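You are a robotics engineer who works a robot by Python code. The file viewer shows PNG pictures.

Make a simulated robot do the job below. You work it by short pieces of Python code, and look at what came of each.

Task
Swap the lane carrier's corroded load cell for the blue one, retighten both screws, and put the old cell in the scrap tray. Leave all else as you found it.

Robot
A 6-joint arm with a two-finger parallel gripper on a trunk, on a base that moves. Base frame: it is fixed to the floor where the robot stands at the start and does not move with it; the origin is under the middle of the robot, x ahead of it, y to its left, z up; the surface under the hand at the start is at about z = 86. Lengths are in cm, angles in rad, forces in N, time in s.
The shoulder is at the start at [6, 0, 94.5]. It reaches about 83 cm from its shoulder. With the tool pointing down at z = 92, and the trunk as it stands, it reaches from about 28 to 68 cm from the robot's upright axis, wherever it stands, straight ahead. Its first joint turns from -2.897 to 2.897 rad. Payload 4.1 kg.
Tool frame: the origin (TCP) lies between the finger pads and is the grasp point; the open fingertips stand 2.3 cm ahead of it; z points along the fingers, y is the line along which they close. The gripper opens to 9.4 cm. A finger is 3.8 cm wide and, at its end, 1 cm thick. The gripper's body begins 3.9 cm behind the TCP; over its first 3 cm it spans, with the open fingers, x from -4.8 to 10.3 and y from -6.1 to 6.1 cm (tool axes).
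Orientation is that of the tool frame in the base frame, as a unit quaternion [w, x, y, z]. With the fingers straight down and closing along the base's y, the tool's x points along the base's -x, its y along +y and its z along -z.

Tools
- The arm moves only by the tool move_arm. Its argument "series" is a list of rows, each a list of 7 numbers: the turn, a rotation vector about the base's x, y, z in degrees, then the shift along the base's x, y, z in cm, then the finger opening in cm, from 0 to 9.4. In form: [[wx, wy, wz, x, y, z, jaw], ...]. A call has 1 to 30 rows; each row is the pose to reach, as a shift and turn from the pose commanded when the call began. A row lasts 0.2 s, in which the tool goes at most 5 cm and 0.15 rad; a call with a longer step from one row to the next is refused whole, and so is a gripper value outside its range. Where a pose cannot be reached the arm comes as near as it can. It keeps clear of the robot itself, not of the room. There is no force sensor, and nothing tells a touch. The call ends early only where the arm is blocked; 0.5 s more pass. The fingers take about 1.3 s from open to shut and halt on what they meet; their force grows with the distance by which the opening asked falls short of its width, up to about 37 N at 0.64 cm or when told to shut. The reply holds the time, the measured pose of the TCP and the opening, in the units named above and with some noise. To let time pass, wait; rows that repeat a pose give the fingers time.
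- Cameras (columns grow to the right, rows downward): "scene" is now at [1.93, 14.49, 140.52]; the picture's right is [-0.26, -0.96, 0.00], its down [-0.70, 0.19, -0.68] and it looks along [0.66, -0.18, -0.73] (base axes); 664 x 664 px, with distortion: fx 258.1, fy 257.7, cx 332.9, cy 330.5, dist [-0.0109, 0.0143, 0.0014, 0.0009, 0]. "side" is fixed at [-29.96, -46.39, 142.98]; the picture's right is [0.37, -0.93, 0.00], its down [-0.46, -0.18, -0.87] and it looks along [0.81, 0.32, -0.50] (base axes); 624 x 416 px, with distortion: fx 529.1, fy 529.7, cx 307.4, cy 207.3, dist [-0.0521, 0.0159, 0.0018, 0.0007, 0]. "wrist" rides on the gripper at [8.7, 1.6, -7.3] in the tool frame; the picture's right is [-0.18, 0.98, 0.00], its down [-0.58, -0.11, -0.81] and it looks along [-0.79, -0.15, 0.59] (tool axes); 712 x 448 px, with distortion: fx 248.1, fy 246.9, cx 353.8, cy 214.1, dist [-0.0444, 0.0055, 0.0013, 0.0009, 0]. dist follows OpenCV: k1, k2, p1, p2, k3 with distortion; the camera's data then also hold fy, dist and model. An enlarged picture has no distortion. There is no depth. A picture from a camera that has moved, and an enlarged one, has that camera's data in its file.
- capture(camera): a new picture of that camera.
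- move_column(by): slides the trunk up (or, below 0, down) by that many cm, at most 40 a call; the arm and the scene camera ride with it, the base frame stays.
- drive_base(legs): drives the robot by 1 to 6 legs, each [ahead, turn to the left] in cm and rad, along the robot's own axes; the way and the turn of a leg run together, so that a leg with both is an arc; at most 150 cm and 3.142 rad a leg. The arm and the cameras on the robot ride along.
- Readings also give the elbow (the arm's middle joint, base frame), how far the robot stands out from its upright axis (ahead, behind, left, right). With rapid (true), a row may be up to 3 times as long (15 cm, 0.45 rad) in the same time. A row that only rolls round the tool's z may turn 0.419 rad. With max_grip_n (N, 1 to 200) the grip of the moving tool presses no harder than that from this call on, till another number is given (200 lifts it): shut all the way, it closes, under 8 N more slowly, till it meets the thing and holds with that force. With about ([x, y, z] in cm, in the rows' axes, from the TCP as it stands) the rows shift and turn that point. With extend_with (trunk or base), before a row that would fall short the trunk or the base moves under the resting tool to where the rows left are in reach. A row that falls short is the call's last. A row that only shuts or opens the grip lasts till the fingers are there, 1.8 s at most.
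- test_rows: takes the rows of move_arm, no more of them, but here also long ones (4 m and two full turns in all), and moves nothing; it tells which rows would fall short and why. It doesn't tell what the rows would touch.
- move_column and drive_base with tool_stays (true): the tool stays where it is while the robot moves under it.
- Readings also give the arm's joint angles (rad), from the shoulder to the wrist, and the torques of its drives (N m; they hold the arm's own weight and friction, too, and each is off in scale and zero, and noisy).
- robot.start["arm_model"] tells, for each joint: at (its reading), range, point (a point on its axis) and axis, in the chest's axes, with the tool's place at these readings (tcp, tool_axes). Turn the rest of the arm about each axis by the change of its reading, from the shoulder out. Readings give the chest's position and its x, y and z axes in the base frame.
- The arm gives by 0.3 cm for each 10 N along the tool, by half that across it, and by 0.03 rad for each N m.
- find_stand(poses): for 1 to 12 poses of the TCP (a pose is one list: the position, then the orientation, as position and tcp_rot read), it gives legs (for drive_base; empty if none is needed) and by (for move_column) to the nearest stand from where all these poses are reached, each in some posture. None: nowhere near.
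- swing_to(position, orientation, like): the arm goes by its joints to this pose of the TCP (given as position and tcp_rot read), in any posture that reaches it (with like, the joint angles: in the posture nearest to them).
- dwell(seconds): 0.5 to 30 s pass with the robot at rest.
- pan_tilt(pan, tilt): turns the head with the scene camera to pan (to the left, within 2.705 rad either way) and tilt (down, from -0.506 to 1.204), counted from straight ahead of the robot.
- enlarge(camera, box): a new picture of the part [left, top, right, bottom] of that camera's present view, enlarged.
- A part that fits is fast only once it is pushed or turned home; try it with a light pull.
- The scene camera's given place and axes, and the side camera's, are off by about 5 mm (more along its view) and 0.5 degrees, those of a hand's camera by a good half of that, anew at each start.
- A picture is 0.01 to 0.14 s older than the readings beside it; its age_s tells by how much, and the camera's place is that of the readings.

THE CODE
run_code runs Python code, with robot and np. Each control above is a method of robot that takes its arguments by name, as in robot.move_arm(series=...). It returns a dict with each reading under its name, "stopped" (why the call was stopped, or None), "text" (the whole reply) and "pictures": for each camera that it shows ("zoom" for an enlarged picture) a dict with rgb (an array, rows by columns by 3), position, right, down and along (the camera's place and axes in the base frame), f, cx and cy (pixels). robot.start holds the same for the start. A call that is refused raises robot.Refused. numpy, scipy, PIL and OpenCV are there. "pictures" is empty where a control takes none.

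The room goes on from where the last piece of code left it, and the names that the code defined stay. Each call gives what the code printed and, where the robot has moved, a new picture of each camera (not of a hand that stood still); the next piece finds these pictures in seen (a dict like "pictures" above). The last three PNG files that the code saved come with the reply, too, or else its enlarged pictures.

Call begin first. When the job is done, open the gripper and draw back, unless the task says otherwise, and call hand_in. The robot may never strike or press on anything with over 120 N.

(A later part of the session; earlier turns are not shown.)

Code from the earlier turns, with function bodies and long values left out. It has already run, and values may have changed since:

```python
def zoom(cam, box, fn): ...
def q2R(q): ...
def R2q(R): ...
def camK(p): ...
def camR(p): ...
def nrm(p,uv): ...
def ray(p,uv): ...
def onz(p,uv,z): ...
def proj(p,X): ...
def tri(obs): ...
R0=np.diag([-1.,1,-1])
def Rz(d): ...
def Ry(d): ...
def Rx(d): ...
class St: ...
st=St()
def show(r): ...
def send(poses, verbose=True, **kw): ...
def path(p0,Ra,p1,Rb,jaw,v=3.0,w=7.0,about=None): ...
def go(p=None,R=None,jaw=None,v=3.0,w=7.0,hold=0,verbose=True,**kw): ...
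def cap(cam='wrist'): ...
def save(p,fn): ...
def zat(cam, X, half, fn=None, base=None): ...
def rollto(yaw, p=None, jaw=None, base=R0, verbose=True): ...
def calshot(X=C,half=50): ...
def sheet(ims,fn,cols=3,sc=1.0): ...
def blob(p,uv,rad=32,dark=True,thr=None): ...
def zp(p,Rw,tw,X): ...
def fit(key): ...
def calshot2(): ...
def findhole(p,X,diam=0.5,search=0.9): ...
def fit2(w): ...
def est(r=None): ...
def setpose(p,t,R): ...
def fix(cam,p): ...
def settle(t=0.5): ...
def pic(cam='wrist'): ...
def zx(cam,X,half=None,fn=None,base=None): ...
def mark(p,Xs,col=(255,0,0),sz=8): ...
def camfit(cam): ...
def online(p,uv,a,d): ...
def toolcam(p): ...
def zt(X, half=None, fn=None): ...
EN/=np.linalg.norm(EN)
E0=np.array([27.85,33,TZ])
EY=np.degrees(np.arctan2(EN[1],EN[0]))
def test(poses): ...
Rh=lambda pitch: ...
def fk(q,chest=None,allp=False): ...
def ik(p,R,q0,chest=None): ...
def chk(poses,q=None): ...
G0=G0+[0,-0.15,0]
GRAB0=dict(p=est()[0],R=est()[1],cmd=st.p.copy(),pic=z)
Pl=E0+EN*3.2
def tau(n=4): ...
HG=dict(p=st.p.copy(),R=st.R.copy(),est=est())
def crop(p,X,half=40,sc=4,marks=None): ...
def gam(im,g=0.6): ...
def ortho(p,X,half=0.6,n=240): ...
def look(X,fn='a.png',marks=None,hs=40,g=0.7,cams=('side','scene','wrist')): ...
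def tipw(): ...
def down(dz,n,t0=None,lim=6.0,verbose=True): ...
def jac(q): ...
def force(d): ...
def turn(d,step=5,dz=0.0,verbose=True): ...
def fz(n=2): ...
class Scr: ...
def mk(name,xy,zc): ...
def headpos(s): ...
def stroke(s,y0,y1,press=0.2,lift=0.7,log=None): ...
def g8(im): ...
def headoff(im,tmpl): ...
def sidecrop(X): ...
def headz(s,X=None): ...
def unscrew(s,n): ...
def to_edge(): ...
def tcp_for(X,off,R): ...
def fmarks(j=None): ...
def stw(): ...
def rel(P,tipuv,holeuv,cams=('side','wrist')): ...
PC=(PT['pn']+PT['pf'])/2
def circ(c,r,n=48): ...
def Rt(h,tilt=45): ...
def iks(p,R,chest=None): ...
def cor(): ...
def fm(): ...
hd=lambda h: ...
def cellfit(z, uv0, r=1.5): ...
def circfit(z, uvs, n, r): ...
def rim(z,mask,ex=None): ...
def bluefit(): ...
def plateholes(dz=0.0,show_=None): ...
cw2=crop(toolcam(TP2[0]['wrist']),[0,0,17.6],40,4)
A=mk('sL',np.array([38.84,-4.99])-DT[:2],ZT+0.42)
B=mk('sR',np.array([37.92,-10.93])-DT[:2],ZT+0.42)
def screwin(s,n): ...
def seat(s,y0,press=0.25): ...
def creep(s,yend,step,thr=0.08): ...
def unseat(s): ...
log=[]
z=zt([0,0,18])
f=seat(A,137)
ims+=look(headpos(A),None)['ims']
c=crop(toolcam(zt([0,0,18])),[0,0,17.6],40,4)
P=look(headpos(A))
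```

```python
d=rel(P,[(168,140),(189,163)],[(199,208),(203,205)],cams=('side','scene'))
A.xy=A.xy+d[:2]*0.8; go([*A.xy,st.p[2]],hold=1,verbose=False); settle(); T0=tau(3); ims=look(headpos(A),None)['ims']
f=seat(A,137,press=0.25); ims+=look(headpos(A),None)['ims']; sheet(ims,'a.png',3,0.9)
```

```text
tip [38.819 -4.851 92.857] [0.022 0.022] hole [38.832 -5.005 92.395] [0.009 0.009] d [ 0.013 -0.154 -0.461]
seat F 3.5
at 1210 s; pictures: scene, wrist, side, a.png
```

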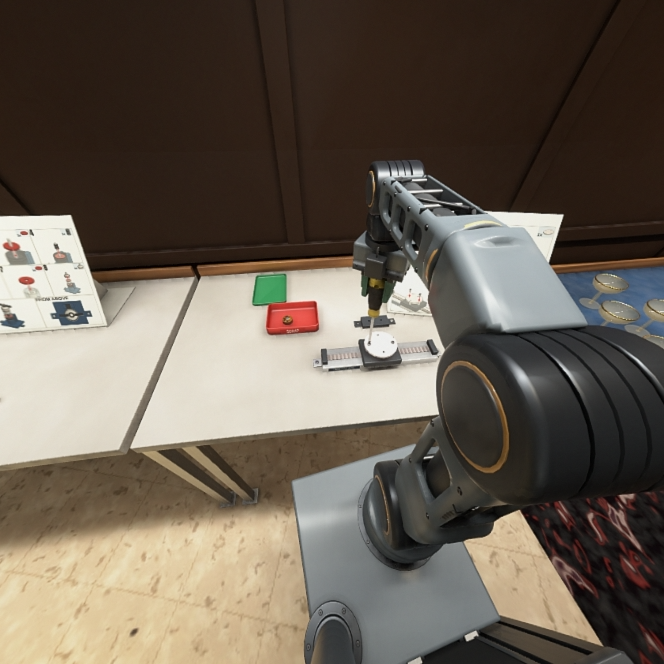

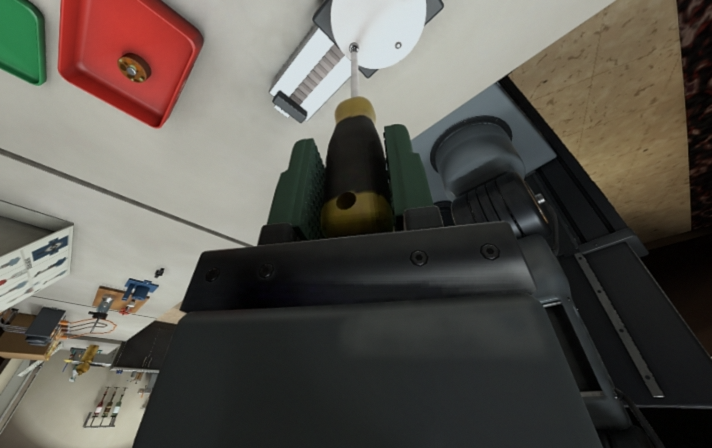

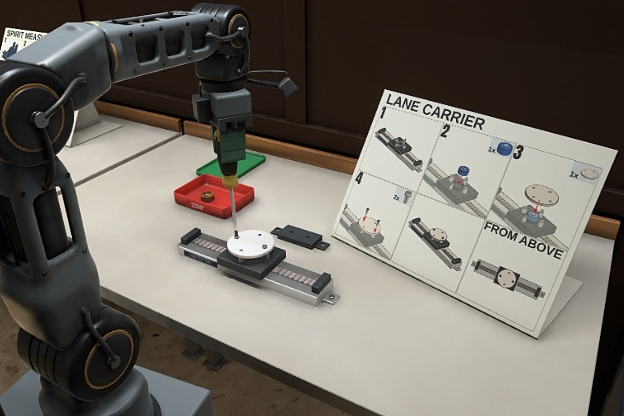

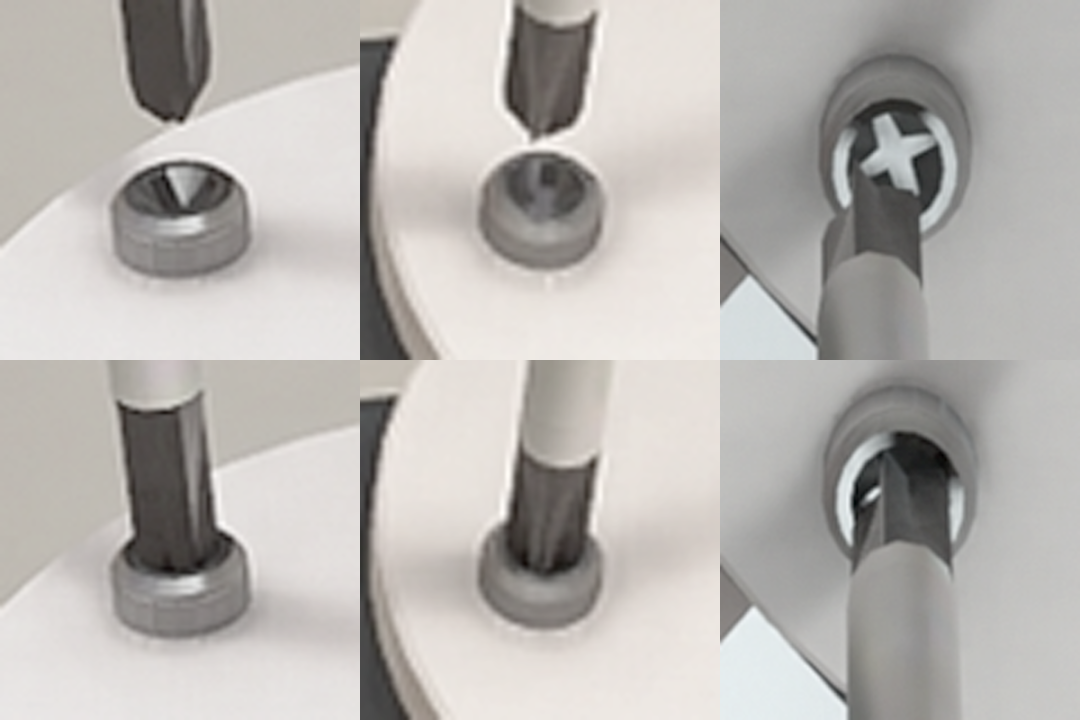

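```python
go(st.p-[0,0,0.15],verbose=False); print('F',fz(2))
hit=creep(A,-171,4,thr=0.19); print(headz(A),'F',fz(2)); look(headpos(A))
```

```text
F 5.540306373562997
133:-0.07/0.3 129:-0.14/0.2 125:-0.05/0.3 121:-0.02/0.3 117:-0.03/0.2 113:-0.05/0.1 109:-0.05/-0.0 105:-0.03/0.1 101:-0.05/-0.1 97:-0.04/-0.0 93:-0.07/-0.0 89:-0.04/0.0 85:-0.05/0.1 81:-0.05/-0.1 77:-0.05/-0.1 73:-0.05/0.4 69:0.00/0.2 65:-0.02/0.3 61:-0.06/0.3 57:-0.04/0.4 53:-0.11/0.1 49:-0.03/-0.2 45:-0.06/0.0 41:0.01/0.1 37:-0.02/0.2 33:-0.03/0.1 29:-0.02/0.2 25:-0.03/-0.2 21:-0.04/0.2 17:-0.05/0.1 13:-0.06/0.3 9:-0.05/0.1 5:-0.04/-0.3 1:-0.02/0.3 -3:-0.02/0.0 -7:-0.04/0.2 -11:-0.01/0.2 -15:-0.03/-0.2 -19:-0.02/-0.0 -23:-0.04/0.4 -27:-0.02/0.1 -31:-0.01/-0.2 -35:0.00/0.2 -39:-0.02/0.1 -43:0.04/-0.2 -47:-0.04/0.2 -51:-0.03/0.1 -55:-0.02/0.4 -59:-0.02/0.2 -63:-0.02/0.1 -67:0.02/0.1 -71:0.02/0.2 -75:-0.01/0.3 -79:0.05/0.0 -83:0.03/0.4 -87:0.05/0.2 -91:0.09/0.4 -95:0.03/0.2 -99:0.04/0.1 -103:0.06/0.1 -107:-0.02/0.2 -111:0.07/0.3 -115:0.09/0.3 -119:0.11/0.3 -123:0.09/0.4 -127:0.07/0.4 -131:0.11/0.2 -135:0.11/0.4 -139:0.15/0.3 -143:0.16/0.4 -147:0.18/0.5 -151:0.14/0.2 -155:0.19/0.4 -159:0.19/0.3 -163:0.09/0.5 -167:0.20/0.7
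rise at -167.0 held 0.09666666666666668
(np.float64(92.30313058028797), np.float64(0.025315732308237245), 0.8864666819572449) F 6.146026222785198
at 1257 s; pictures: scene, wrist, side, a.png
```

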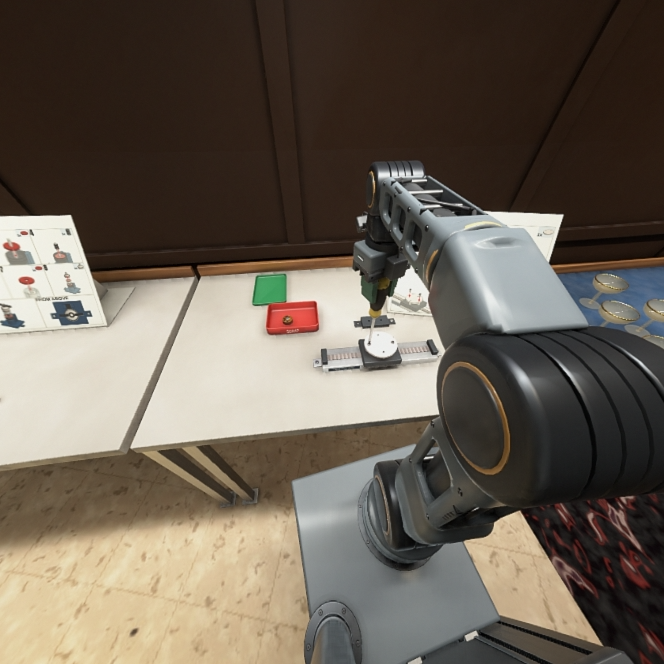

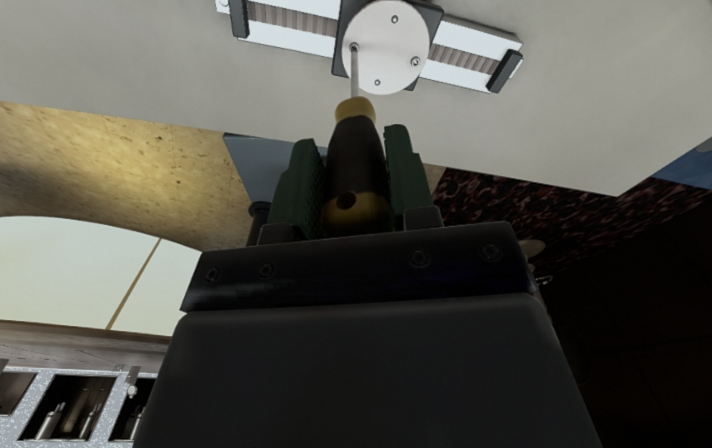

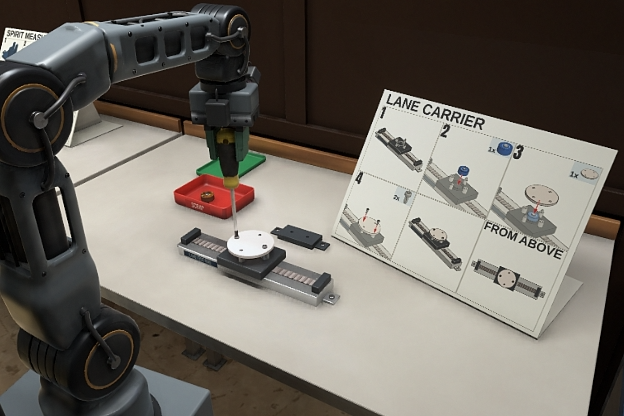

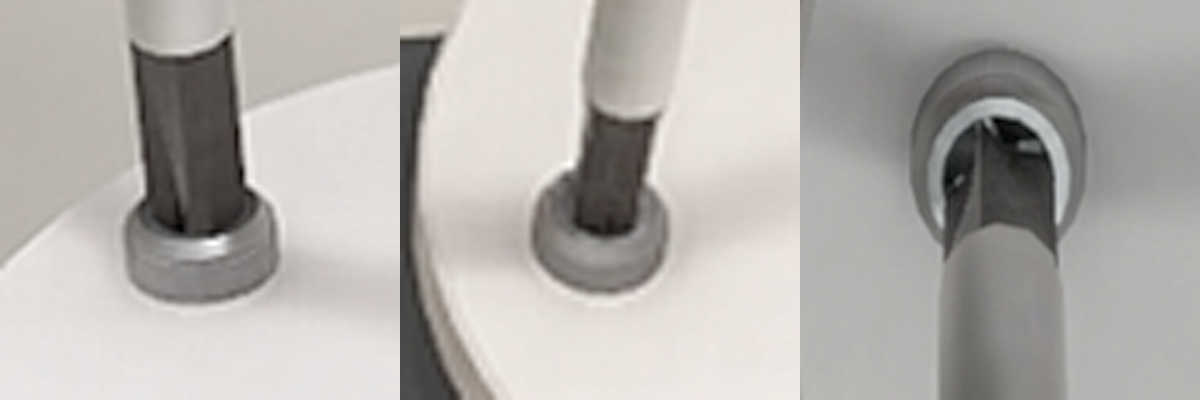

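```python
turn(5,2.5,verbose=False); go([*A.xy,A.zc+0.8],v=0.25,verbose=False); go([*A.xy,115],v=1.2,verbose=False); settle(); print(headz(A),headz(B))
zs=zx('side',PC-[0,0,0.5],None,'b.png')
rollto(0,verbose=False); to_edge()
t0=tau(3); go(HG['p']+[0,0,0.3],v=0.4,verbose=False)
for k in range(4):
    go(st.p-[0,0,0.1],verbose=False); t1=tau(2); print(st.p[2],st.last['position'],t1-t0)
    if t1[1]-t0[1]>0.8: break
go(st.p+[0,0,0.05],verbose=False); go(jaw=3.7,hold=2,verbose=False); go(jaw=5.5,hold=2); settle(1.0)
z=zt([0,0,10],56); save(mark(toolcam(z),[[0,0,18],[0,0,8],[0,0,12]]),'a.png')
```

```text
(np.float64(92.29615035928211), np.float64(0.024818455803491492), 0.8475905656814575) (np.float64(92.2697314216712), np.float64(0.06914531399762032), 0.7952240705490112)
t 1273.0 pos [27.64 32.93 89.63] err [-0.366 -0.096  0.15 ] rerr [0.204 0.105 0.271] open 3.26 stop None
   q [-1.452  0.501  0.     2.197 -1.504  1.504 -0.442] tau [ -0.27 -14.84   0.53  -3.48  -0.33   1.15  -0.12]
88.18000000000002 [28.05, 33.15, 88.64] [ 0.063 -0.427 -0.047  0.247  0.023  0.01  -0.008]
88.08000000000003 [27.82, 33.1, 88.48] [ 0.323 -0.432  0.013  0.257  0.023  0.01  -0.038]
87.98000000000003 [27.77, 33.09, 88.24] [ 0.138 -0.472 -0.002  0.347  0.023  0.025 -0.013]
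87.88000000000004 [27.77, 33.11, 88.21] [ 0.113 -0.442 -0.012  0.237  0.028  0.015  0.002]
t 1284.9 pos [27.87 33.2  88.29] err [-0.136  0.174  0.36 ] rerr [0.12  0.111 0.194] open 5.53 stop None
   q [-1.445  0.546  0.     2.185 -1.511  1.499 -0.408] tau [ -0.19 -14.64   0.4   -3.31  -0.3    1.1   -0.07]
at 1286 s; pictures: scene, wrist, side, b.png, a.png
```

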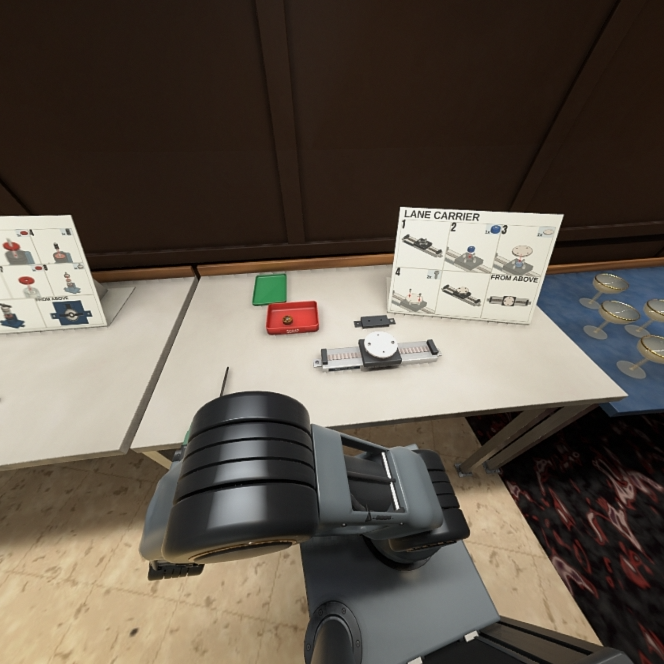

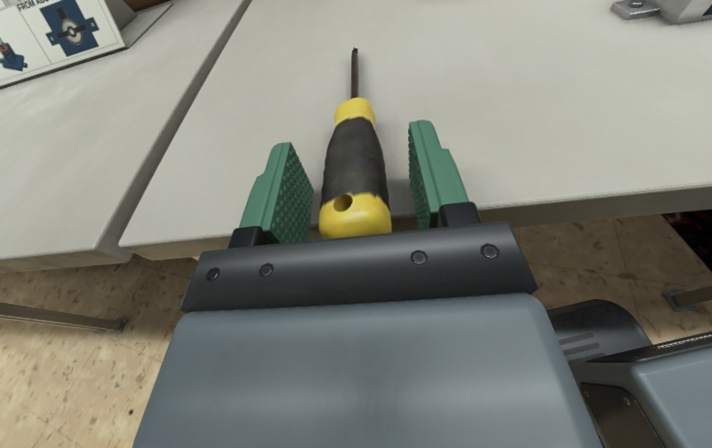

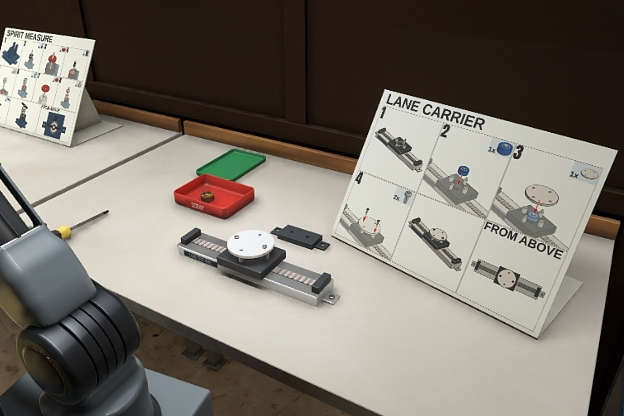

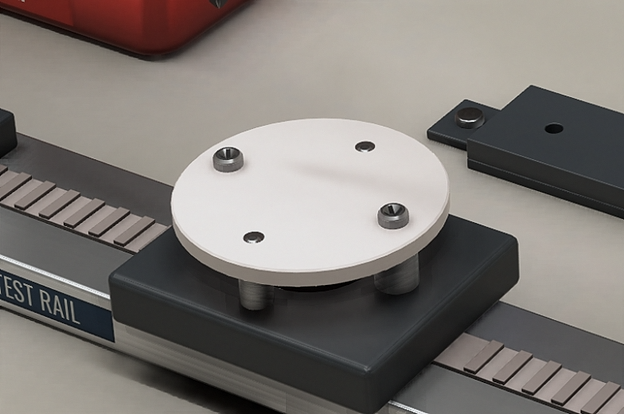

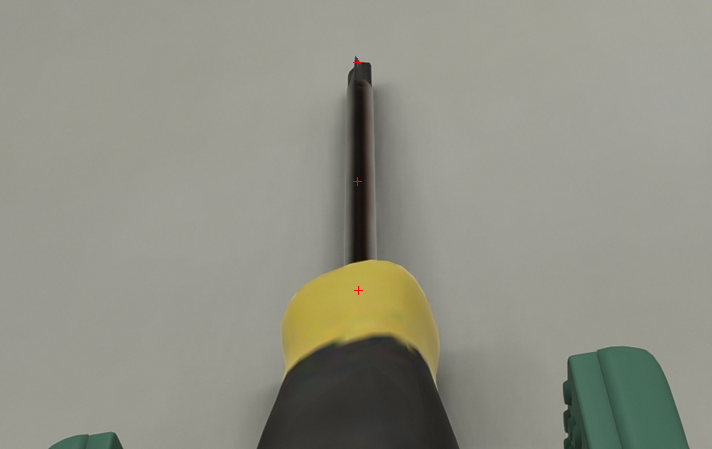

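```python
go(st.p+[0,0,0.3],verbose=False); go(st.p-EN*6.5,v=1,verbose=False); go(st.p+[0,0,10],v=2.5,verbose=False)
go(E0-EN*3+[0,0,14],Rh(45),w=6,verbose=False); go(Pl+[0,0,12],Rh(90),w=6,verbose=False); st.yaw=EY+180
go(Pl+[0,0,4],v=2); settle(); a=zt([0,0,3],110)
go(Pl+[0,0,0.5],v=0.7); settle(); b=zt([0,0,1],110); sheet([a,b,GRAB0['pic']],'a.png',2)
```

```text
t 1294.6 pos [30.78 32.44 92.51] err [-0.232 -0.07   0.21 ] rerr [-0.114  0.009  0.085] open 5.53 stop None
   q [-0.918  0.215  0.     1.89  -0.002  1.038 -2.07 ] tau [ -0.47 -13.58   0.46  -6.36   0.05   0.04  -0.04]
t 1296.6 pos [30.83 32.48 89.13] err [-0.182 -0.03   0.33 ] rerr [-0.132 -0.22   0.085] open 5.53 stop None
   q [-0.918  0.262  0.     1.937 -0.002  0.942 -2.068] tau [ -0.38 -13.46   0.27  -6.32   0.05   0.01  -0.07]
at 1297 s; pictures: scene, wrist, side, a.png
```

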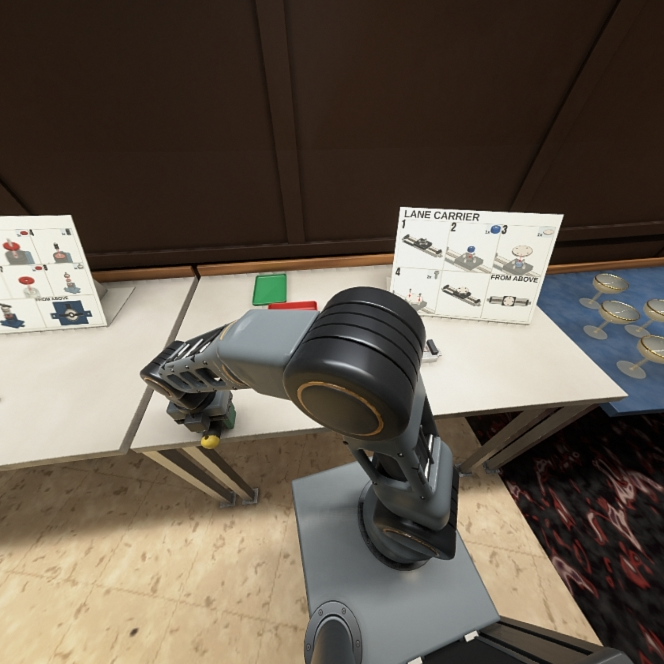

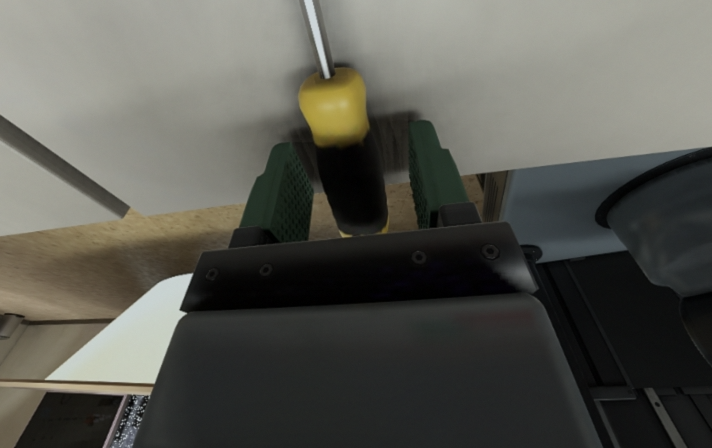

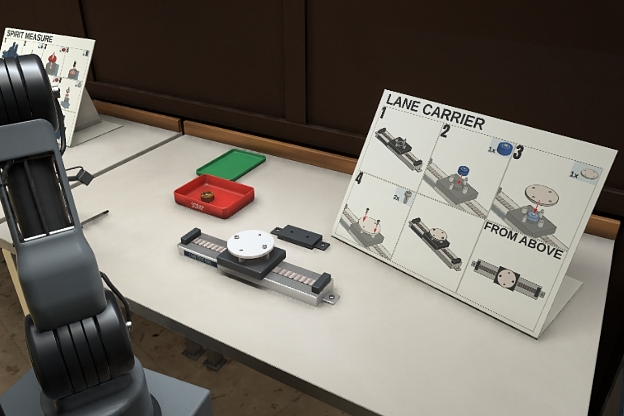

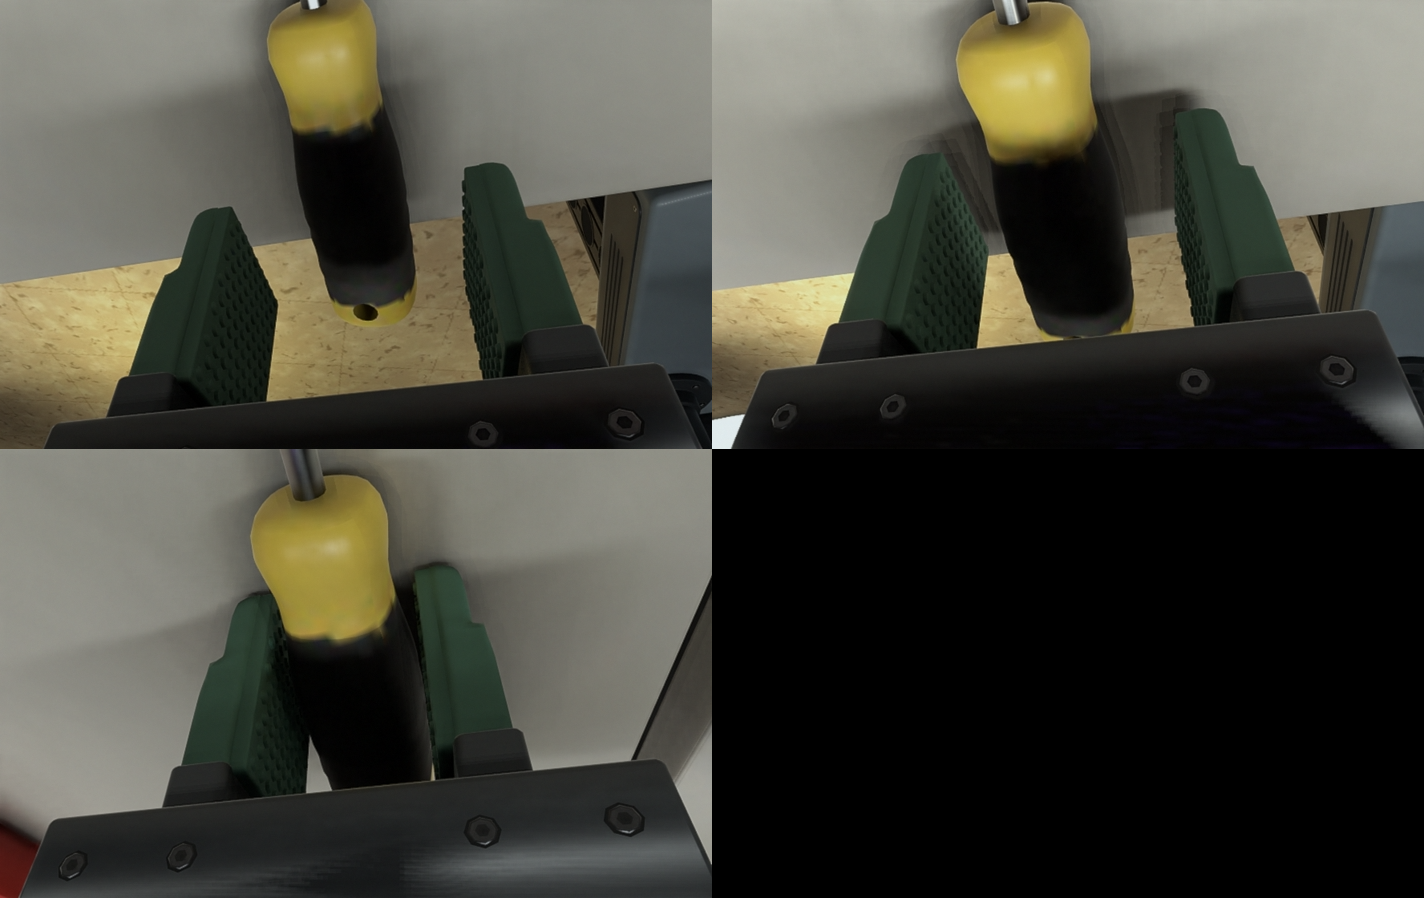

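```python
go(st.p+st.R@[0.15,-0.12,0.55],v=0.25); go(jaw=0,max_grip_n=25); settle(); a=zt([0,0,1],110); zg=st.p[2]
go(st.p+[0,0,1],v=0.4,verbose=False); go([*st.p[:2],96],v=1.5,verbose=False); go([40,33,96],v=2,verbose=False); rollto(-10.3,verbose=False)
go([G0[0]+0.1,G0[1],95],v=2,verbose=False); go([G0[0]+0.1,G0[1],zg+1.5],v=1.5,verbose=False); go([G0[0]+0.1,G0[1],zg+0.5],v=0.3); settle()
T0=down(0.12,8,lim=1.8); b=zt([0,0,1],110); sheet([a,b],'a.png',2)
```

```text
t 1297.9 pos [31.09 32.54 88.31] err [-0.089 -0.066  0.06 ] rerr [-0.123 -0.105  0.085] open 5.53 stop None
   q [-0.915  0.279  0.     1.937 -0.002  0.927 -2.073] tau [ -0.18 -13.74   0.47  -5.92   0.05   0.    -0.11]
t 1299.8 pos [31.12 32.57 88.35] err [-0.059 -0.036  0.1  ] rerr [-0.237 -0.097 -0.03 ] open 3.27 stop None
   q [-0.915  0.281  0.     1.936 -0.003  0.929 -2.072] tau [ -0.52 -13.36   0.57  -6.22   0.08   0.05  -0.05]
t 1311.3 pos [55.1  37.05 89.14] err [-0.124  0.047  0.39 ] rerr [ 0.228 -0.021  0.316] open 3.27 stop None
   q [-0.644  0.958  0.     0.796  0.002  1.384  0.82 ] tau [ -0.13 -23.44   0.49  -7.6    0.09   0.1   -0.12]
88.63 [55.17, 37.11, 89.08] dtau [ 0.125 -0.165 -0.173 -0.038 -0.    -0.003 -0.023] Fz -0.2
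88.51 [55.19, 37.04, 88.9] dtau [ 0.065  0.04  -0.163  0.067 -0.025 -0.008 -0.018] Fz 0.1
88.39 [55.26, 37.04, 88.75] dtau [ 0.035 -0.115 -0.133  0.087  0.015  0.007 -0.013] Fz 0.1
88.27 [55.08, 37.03, 88.68] dtau [ 0.055 -0.185 -0.223  0.062 -0.005  0.007 -0.028] Fz -0.0
88.15 [55.14, 37.01, 88.41] dtau [-0.145  0.425 -0.158  0.322  0.035 -0.058 -0.023] Fz 0.8
88.03 [55.08, 37.02, 88.4] dtau [-0.575  2.225 -0.128  1.367  0.085  0.017 -0.033] Fz 3.9
at 1323 s; pictures: scene, wrist, side, a.png
```

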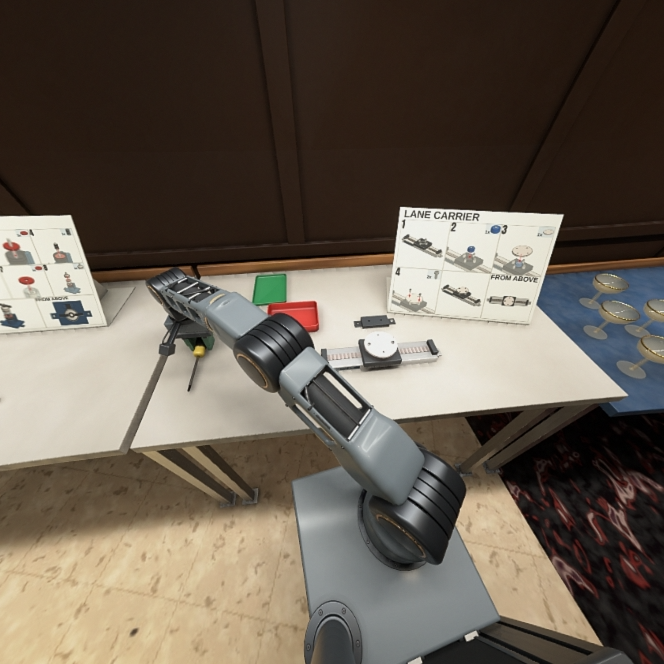

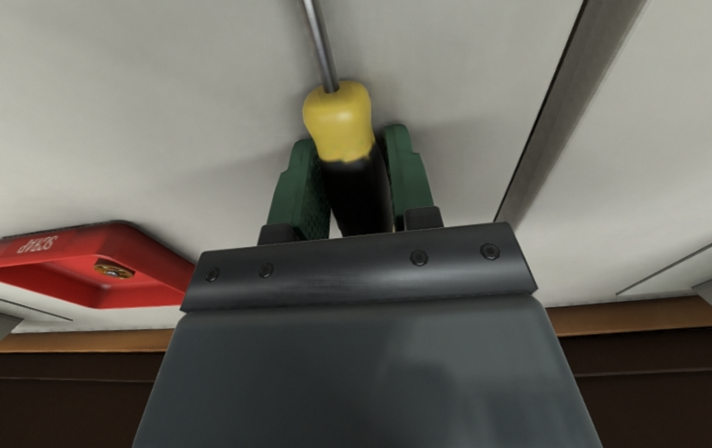

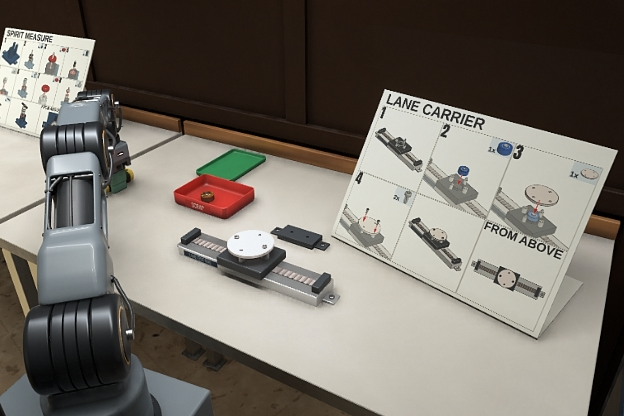

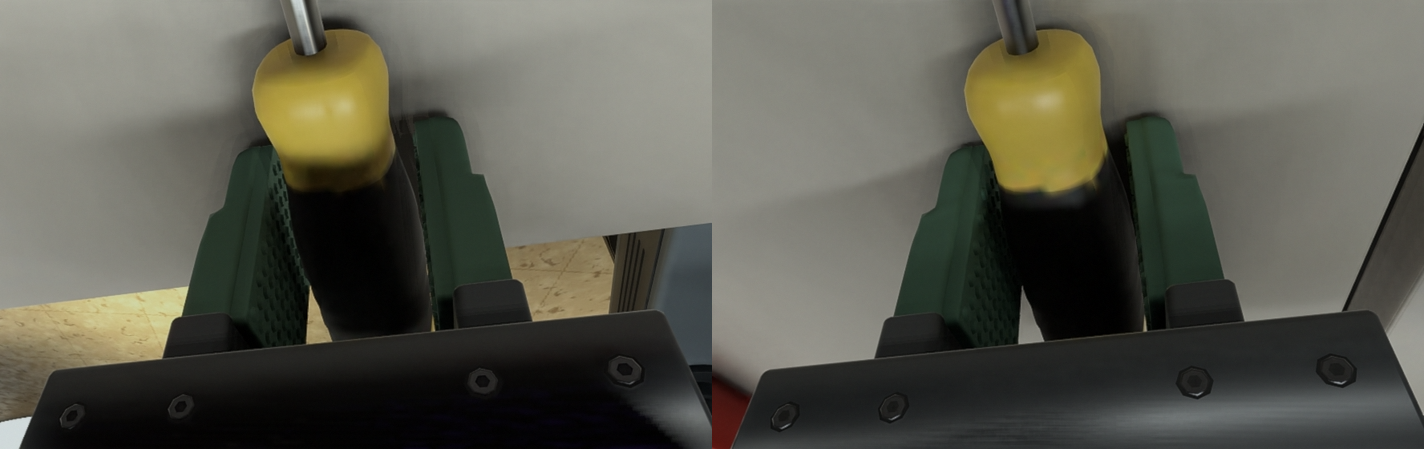

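```python
print(st.p, st.jaw)
go(st.p+np.array([0,0,0.1]))
go(jaw=3.7,hold=2)
go(jaw=5.5,hold=2)
print(st.last['text'])
```

```text
[55.224 37.003 88.03 ] 0
t 1322.9 pos [55.08 37.02 88.4 ] err [-0.144  0.017  0.27 ] rerr [0.239 0.094 0.316] open 3.27 stop None
   q [-0.646  0.967  0.     0.801  0.003  1.372  0.819] tau [ -1.11 -23.08   0.52  -6.81   0.09   0.25  -0.01]
t 1323.9 pos [55.07 37.17 88.51] err [-0.154  0.167  0.38 ] rerr [0.239 0.094 0.316] open 3.7 stop None
   q [-0.646  0.967  0.     0.801  0.003  1.372  0.82 ] tau [ -0.22 -23.48   0.55  -7.24   0.11   0.08  -0.08]
t 1325.3 pos [55.08 37.17 88.5 ] err [-0.144  0.167  0.37 ] rerr [ 0.228 -0.021  0.316] open 5.49 stop None
   q [-0.646  0.969  0.     0.801  0.002  1.372  0.82 ] tau [ -0.29 -23.11   0.55  -7.28   0.1    0.1   -0.09]
t: 1325.3
position: [55.08, 37.17, 88.5]
tcp_rot: [0.0, 0.087, 0.996, 0.002]
opening: 5.49
joint angles: [-0.646, 0.969, 0.0, 0.801, 0.002, 1.372, 0.82]
joint torques: [-0.29, -23.11, 0.55, -7.28, 0.1, 0.1, -0.09]
elbow: [28.13, 16.35, 109.3]
joints allow a turn about the tool's z of: [2.094, -3.84]
trunk travel left (down, up): [-37.5, 21.5]
robot x, y, heading: [0.27, 0.32, -0.005]
stands out: [60.3, 25.5, 42.4, 26.8]
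chest position: [-0.12, -0.02, 94.5]
chest axes: [[1.0, 0.0, 0.0], [0.0, 1.0, -0.0002], [0.0, 0.0002, 1.0]]
head pan, tilt: [-0.265, 0.819]
at 1325 s; pictures: scene, wrist, side
```

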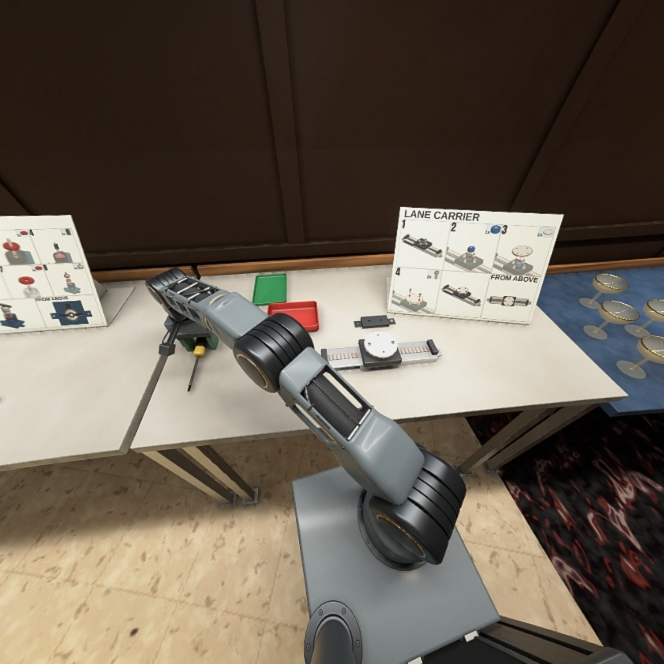

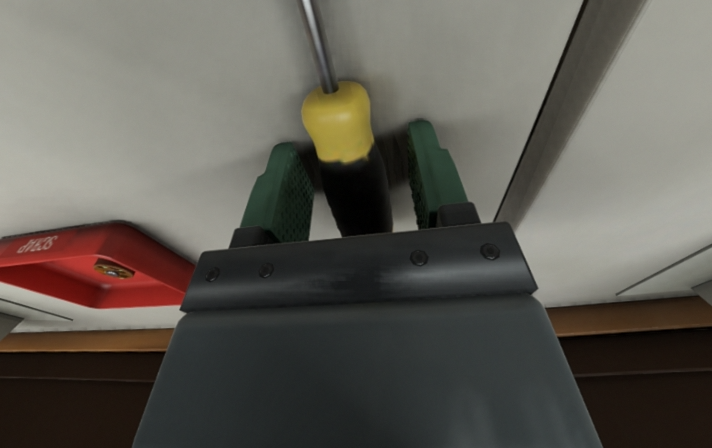

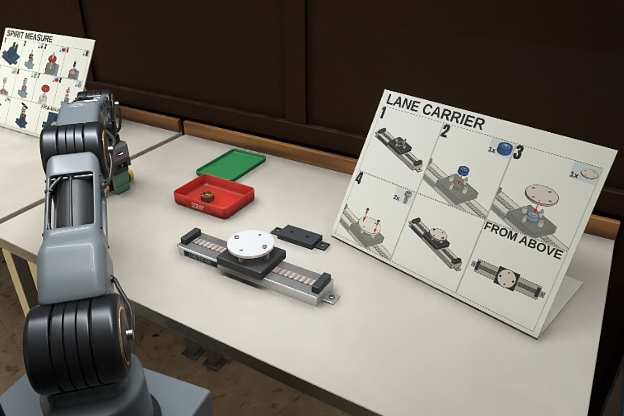

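```python
go(st.p+np.array([0,0,0.7]))
go(st.p+np.array([0,0,1.5]))
go(np.array([st.p[0],st.p[1],99.0]))
go(jaw=9.4)
r=robot.capture(camera='wrist')
from PIL import Image
Image.fromarray(r['pictures']['wrist']['rgb']).save('w_sd.png')
go(np.array([42.87,4.3,108.92]),R0,jaw=9.4)
print(st.last['text'])
```

```text
t 1326.1 pos [55.19 36.96 89.17] err [-0.034 -0.043  0.34 ] rerr [0.124 0.104 0.316] open 5.49 stop None
   q [-0.644  0.969  0.     0.778  0.002  1.395  0.82 ] tau [  0.07 -22.73   0.57  -7.23   0.08   0.19  -0.13]
t 1326.7 pos [55.21 37.05 90.73] err [-0.014  0.047  0.4  ] rerr [ 0.228 -0.021  0.316] open 5.49 stop None
   q [-0.644  0.965  0.     0.738  0.002  1.436  0.82 ] tau [ -0.55 -23.21   0.43  -7.6    0.06   0.19  -0.07]
t 1328.1 pos [55.14 36.91 99.22] err [-0.084 -0.093  0.22 ] rerr [ 0.228 -0.021  0.316] open 5.49 stop None
   q [-0.642  1.073  0.     0.284  0.002  1.78   0.819] tau [ -0.58 -24.11   0.56  -6.41   0.08   0.01  -0.06]
t 1329.5 pos [55.14 36.93 99.18] err [-0.084 -0.073  0.18 ] rerr [ 0.228 -0.021  0.316] open 9.38 stop None
   q [-0.642  1.077  0.     0.279  0.002  1.784  0.819] tau [ -0.21 -23.56   0.44  -6.82   0.09   0.09  -0.08]
t 1332.5 pos [ 42.93   4.15 109.27] err [ 0.06 -0.15  0.35] rerr [ 0.229 -0.229  0.   ] open 9.38 stop None
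   q [-0.115 -0.01   0.     1.656  0.003  1.491  0.115] tau [-1.   -9.45  0.5  -7.46  0.01  0.19 -0.03]
t: 1332.5
position: [42.93, 4.15, 109.27]
tcp_rot: [0.002, 0.0, 1.0, 0.002]
opening: 9.38
joint angles: [-0.115, -0.01, 0.0, 1.656, 0.003, 1.491, 0.115]
joint torques: [-1.0, -9.45, 0.5, -7.46, 0.01, 0.19, -0.03]
elbow: [9.13, 0.37, 125.92]
joints allow a turn about the tool's z of: [2.793, -2.967]
trunk travel left (down, up): [-37.5, 21.5]
robot x, y, heading: [0.27, 0.32, -0.005]
stands out: [47.8, 25.5, 27.4, 26.8]
chest position: [0.15, 0.08, 94.6]
chest axes: [[1.0, 0.0, -0.0001], [0.0, 1.0, -0.0002], [0.0001, 0.0002, 1.0]]
head pan, tilt: [-0.265, 0.819]
at 1332 s; pictures: scene, wrist, side, w_sd.png
```

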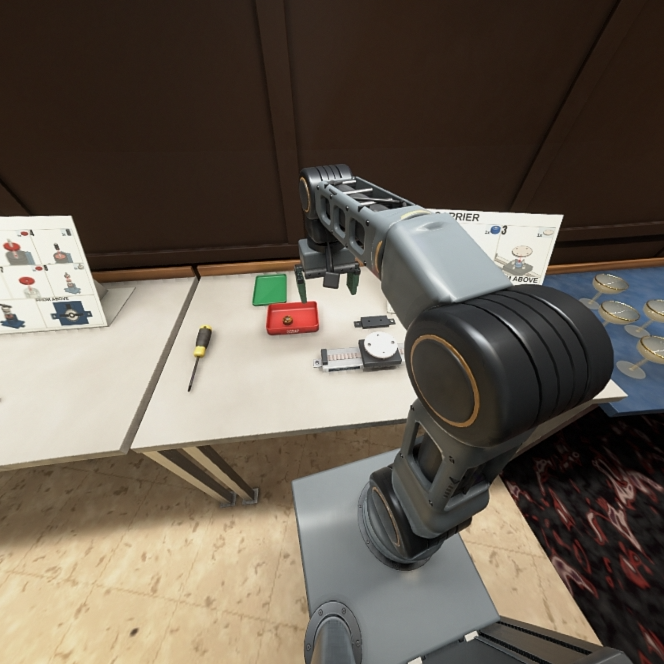

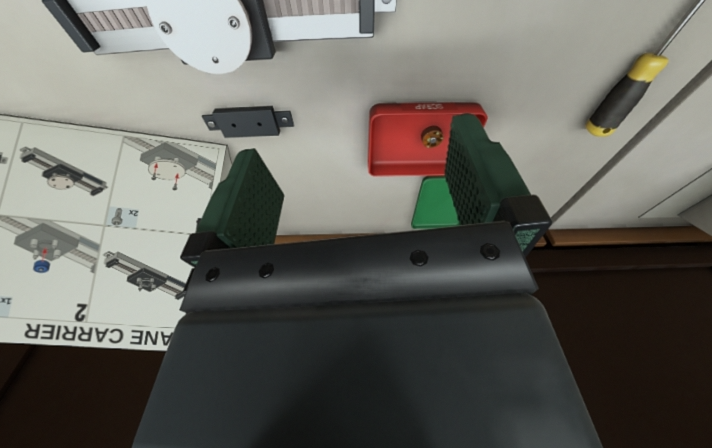

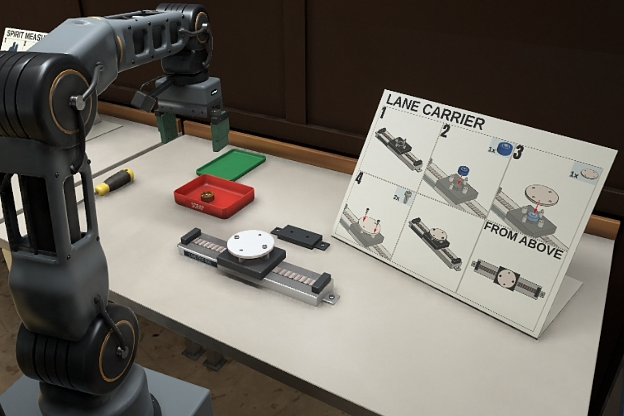

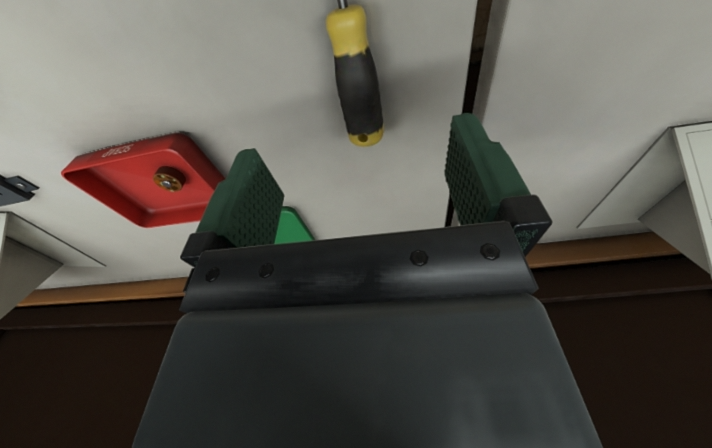

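```python
robot.dwell(seconds=3)
from PIL import Image
rows=[]
for cam,box in (('scene',(150,230,480,460)),('side',(60,130,390,360))):
    a=robot.start['pictures'][cam]['rgb']; b=robot.capture(camera=cam)['pictures'][cam]['rgb']
    ca=Image.fromarray(a).crop(box).resize((660,460),Image.LANCZOS); cb=Image.fromarray(b).crop(box).resize((660,460),Image.LANCZOS)
    rows.append(np.hstack([np.array(ca),np.array(cb)]))
Image.fromarray(np.vstack(rows)).save('cmp.png')
z=robot.enlarge(camera='side',box=[205,205,305,295])['pictures']['zoom']['rgb']
Image.fromarray(z).save('z1.png')
z=robot.enlarge(camera='side',box=[160,135,280,225])['pictures']['zoom']['rgb']
Image.fromarray(z).save('z2.png')
```

```text
at 1336 s; pictures: scene, wrist, side, cmp.png, z1.png, z2.png
```

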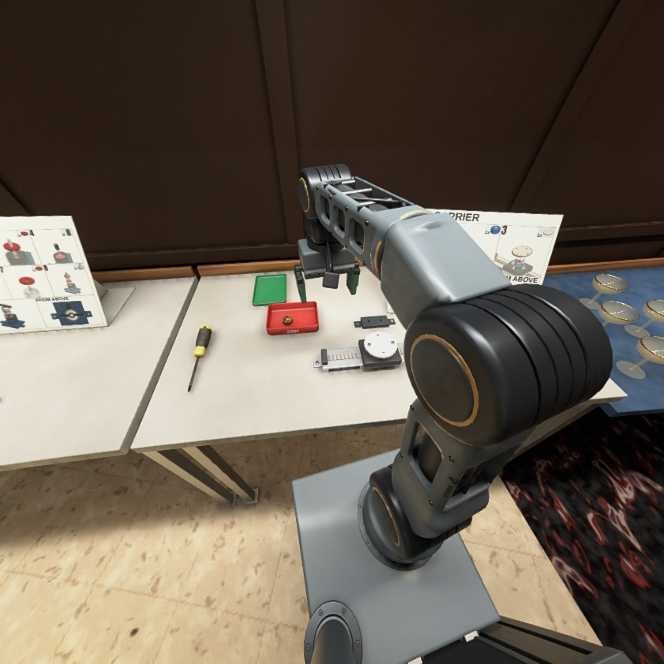

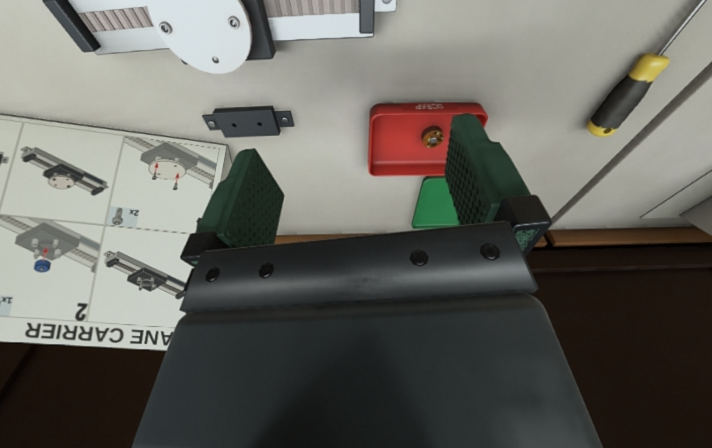

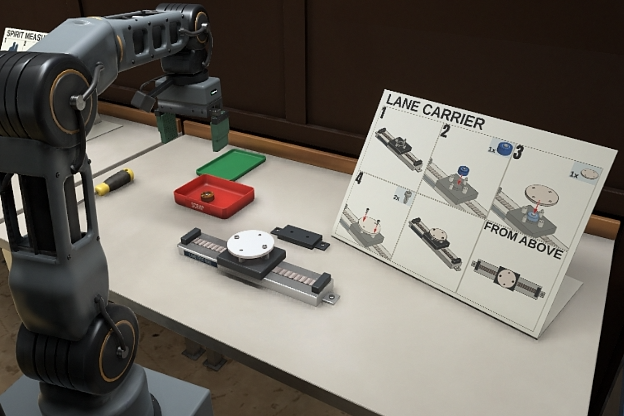

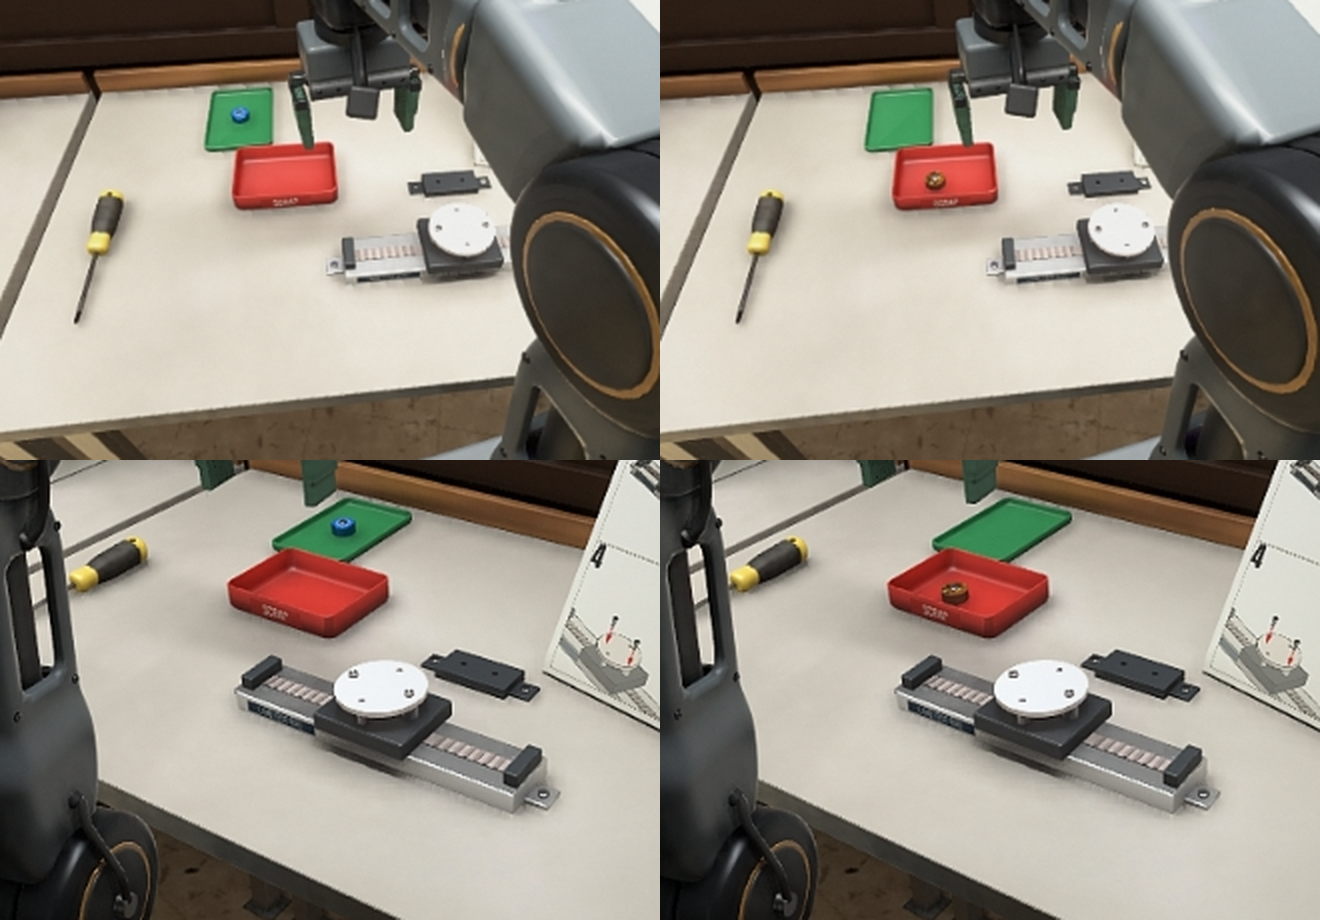

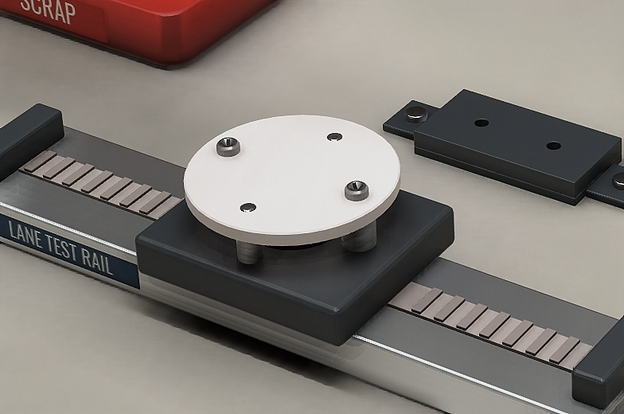

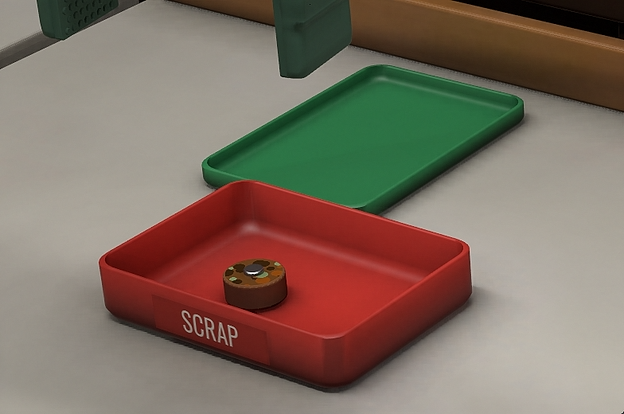

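Request:
hand_in()

```text
Handed in.
```

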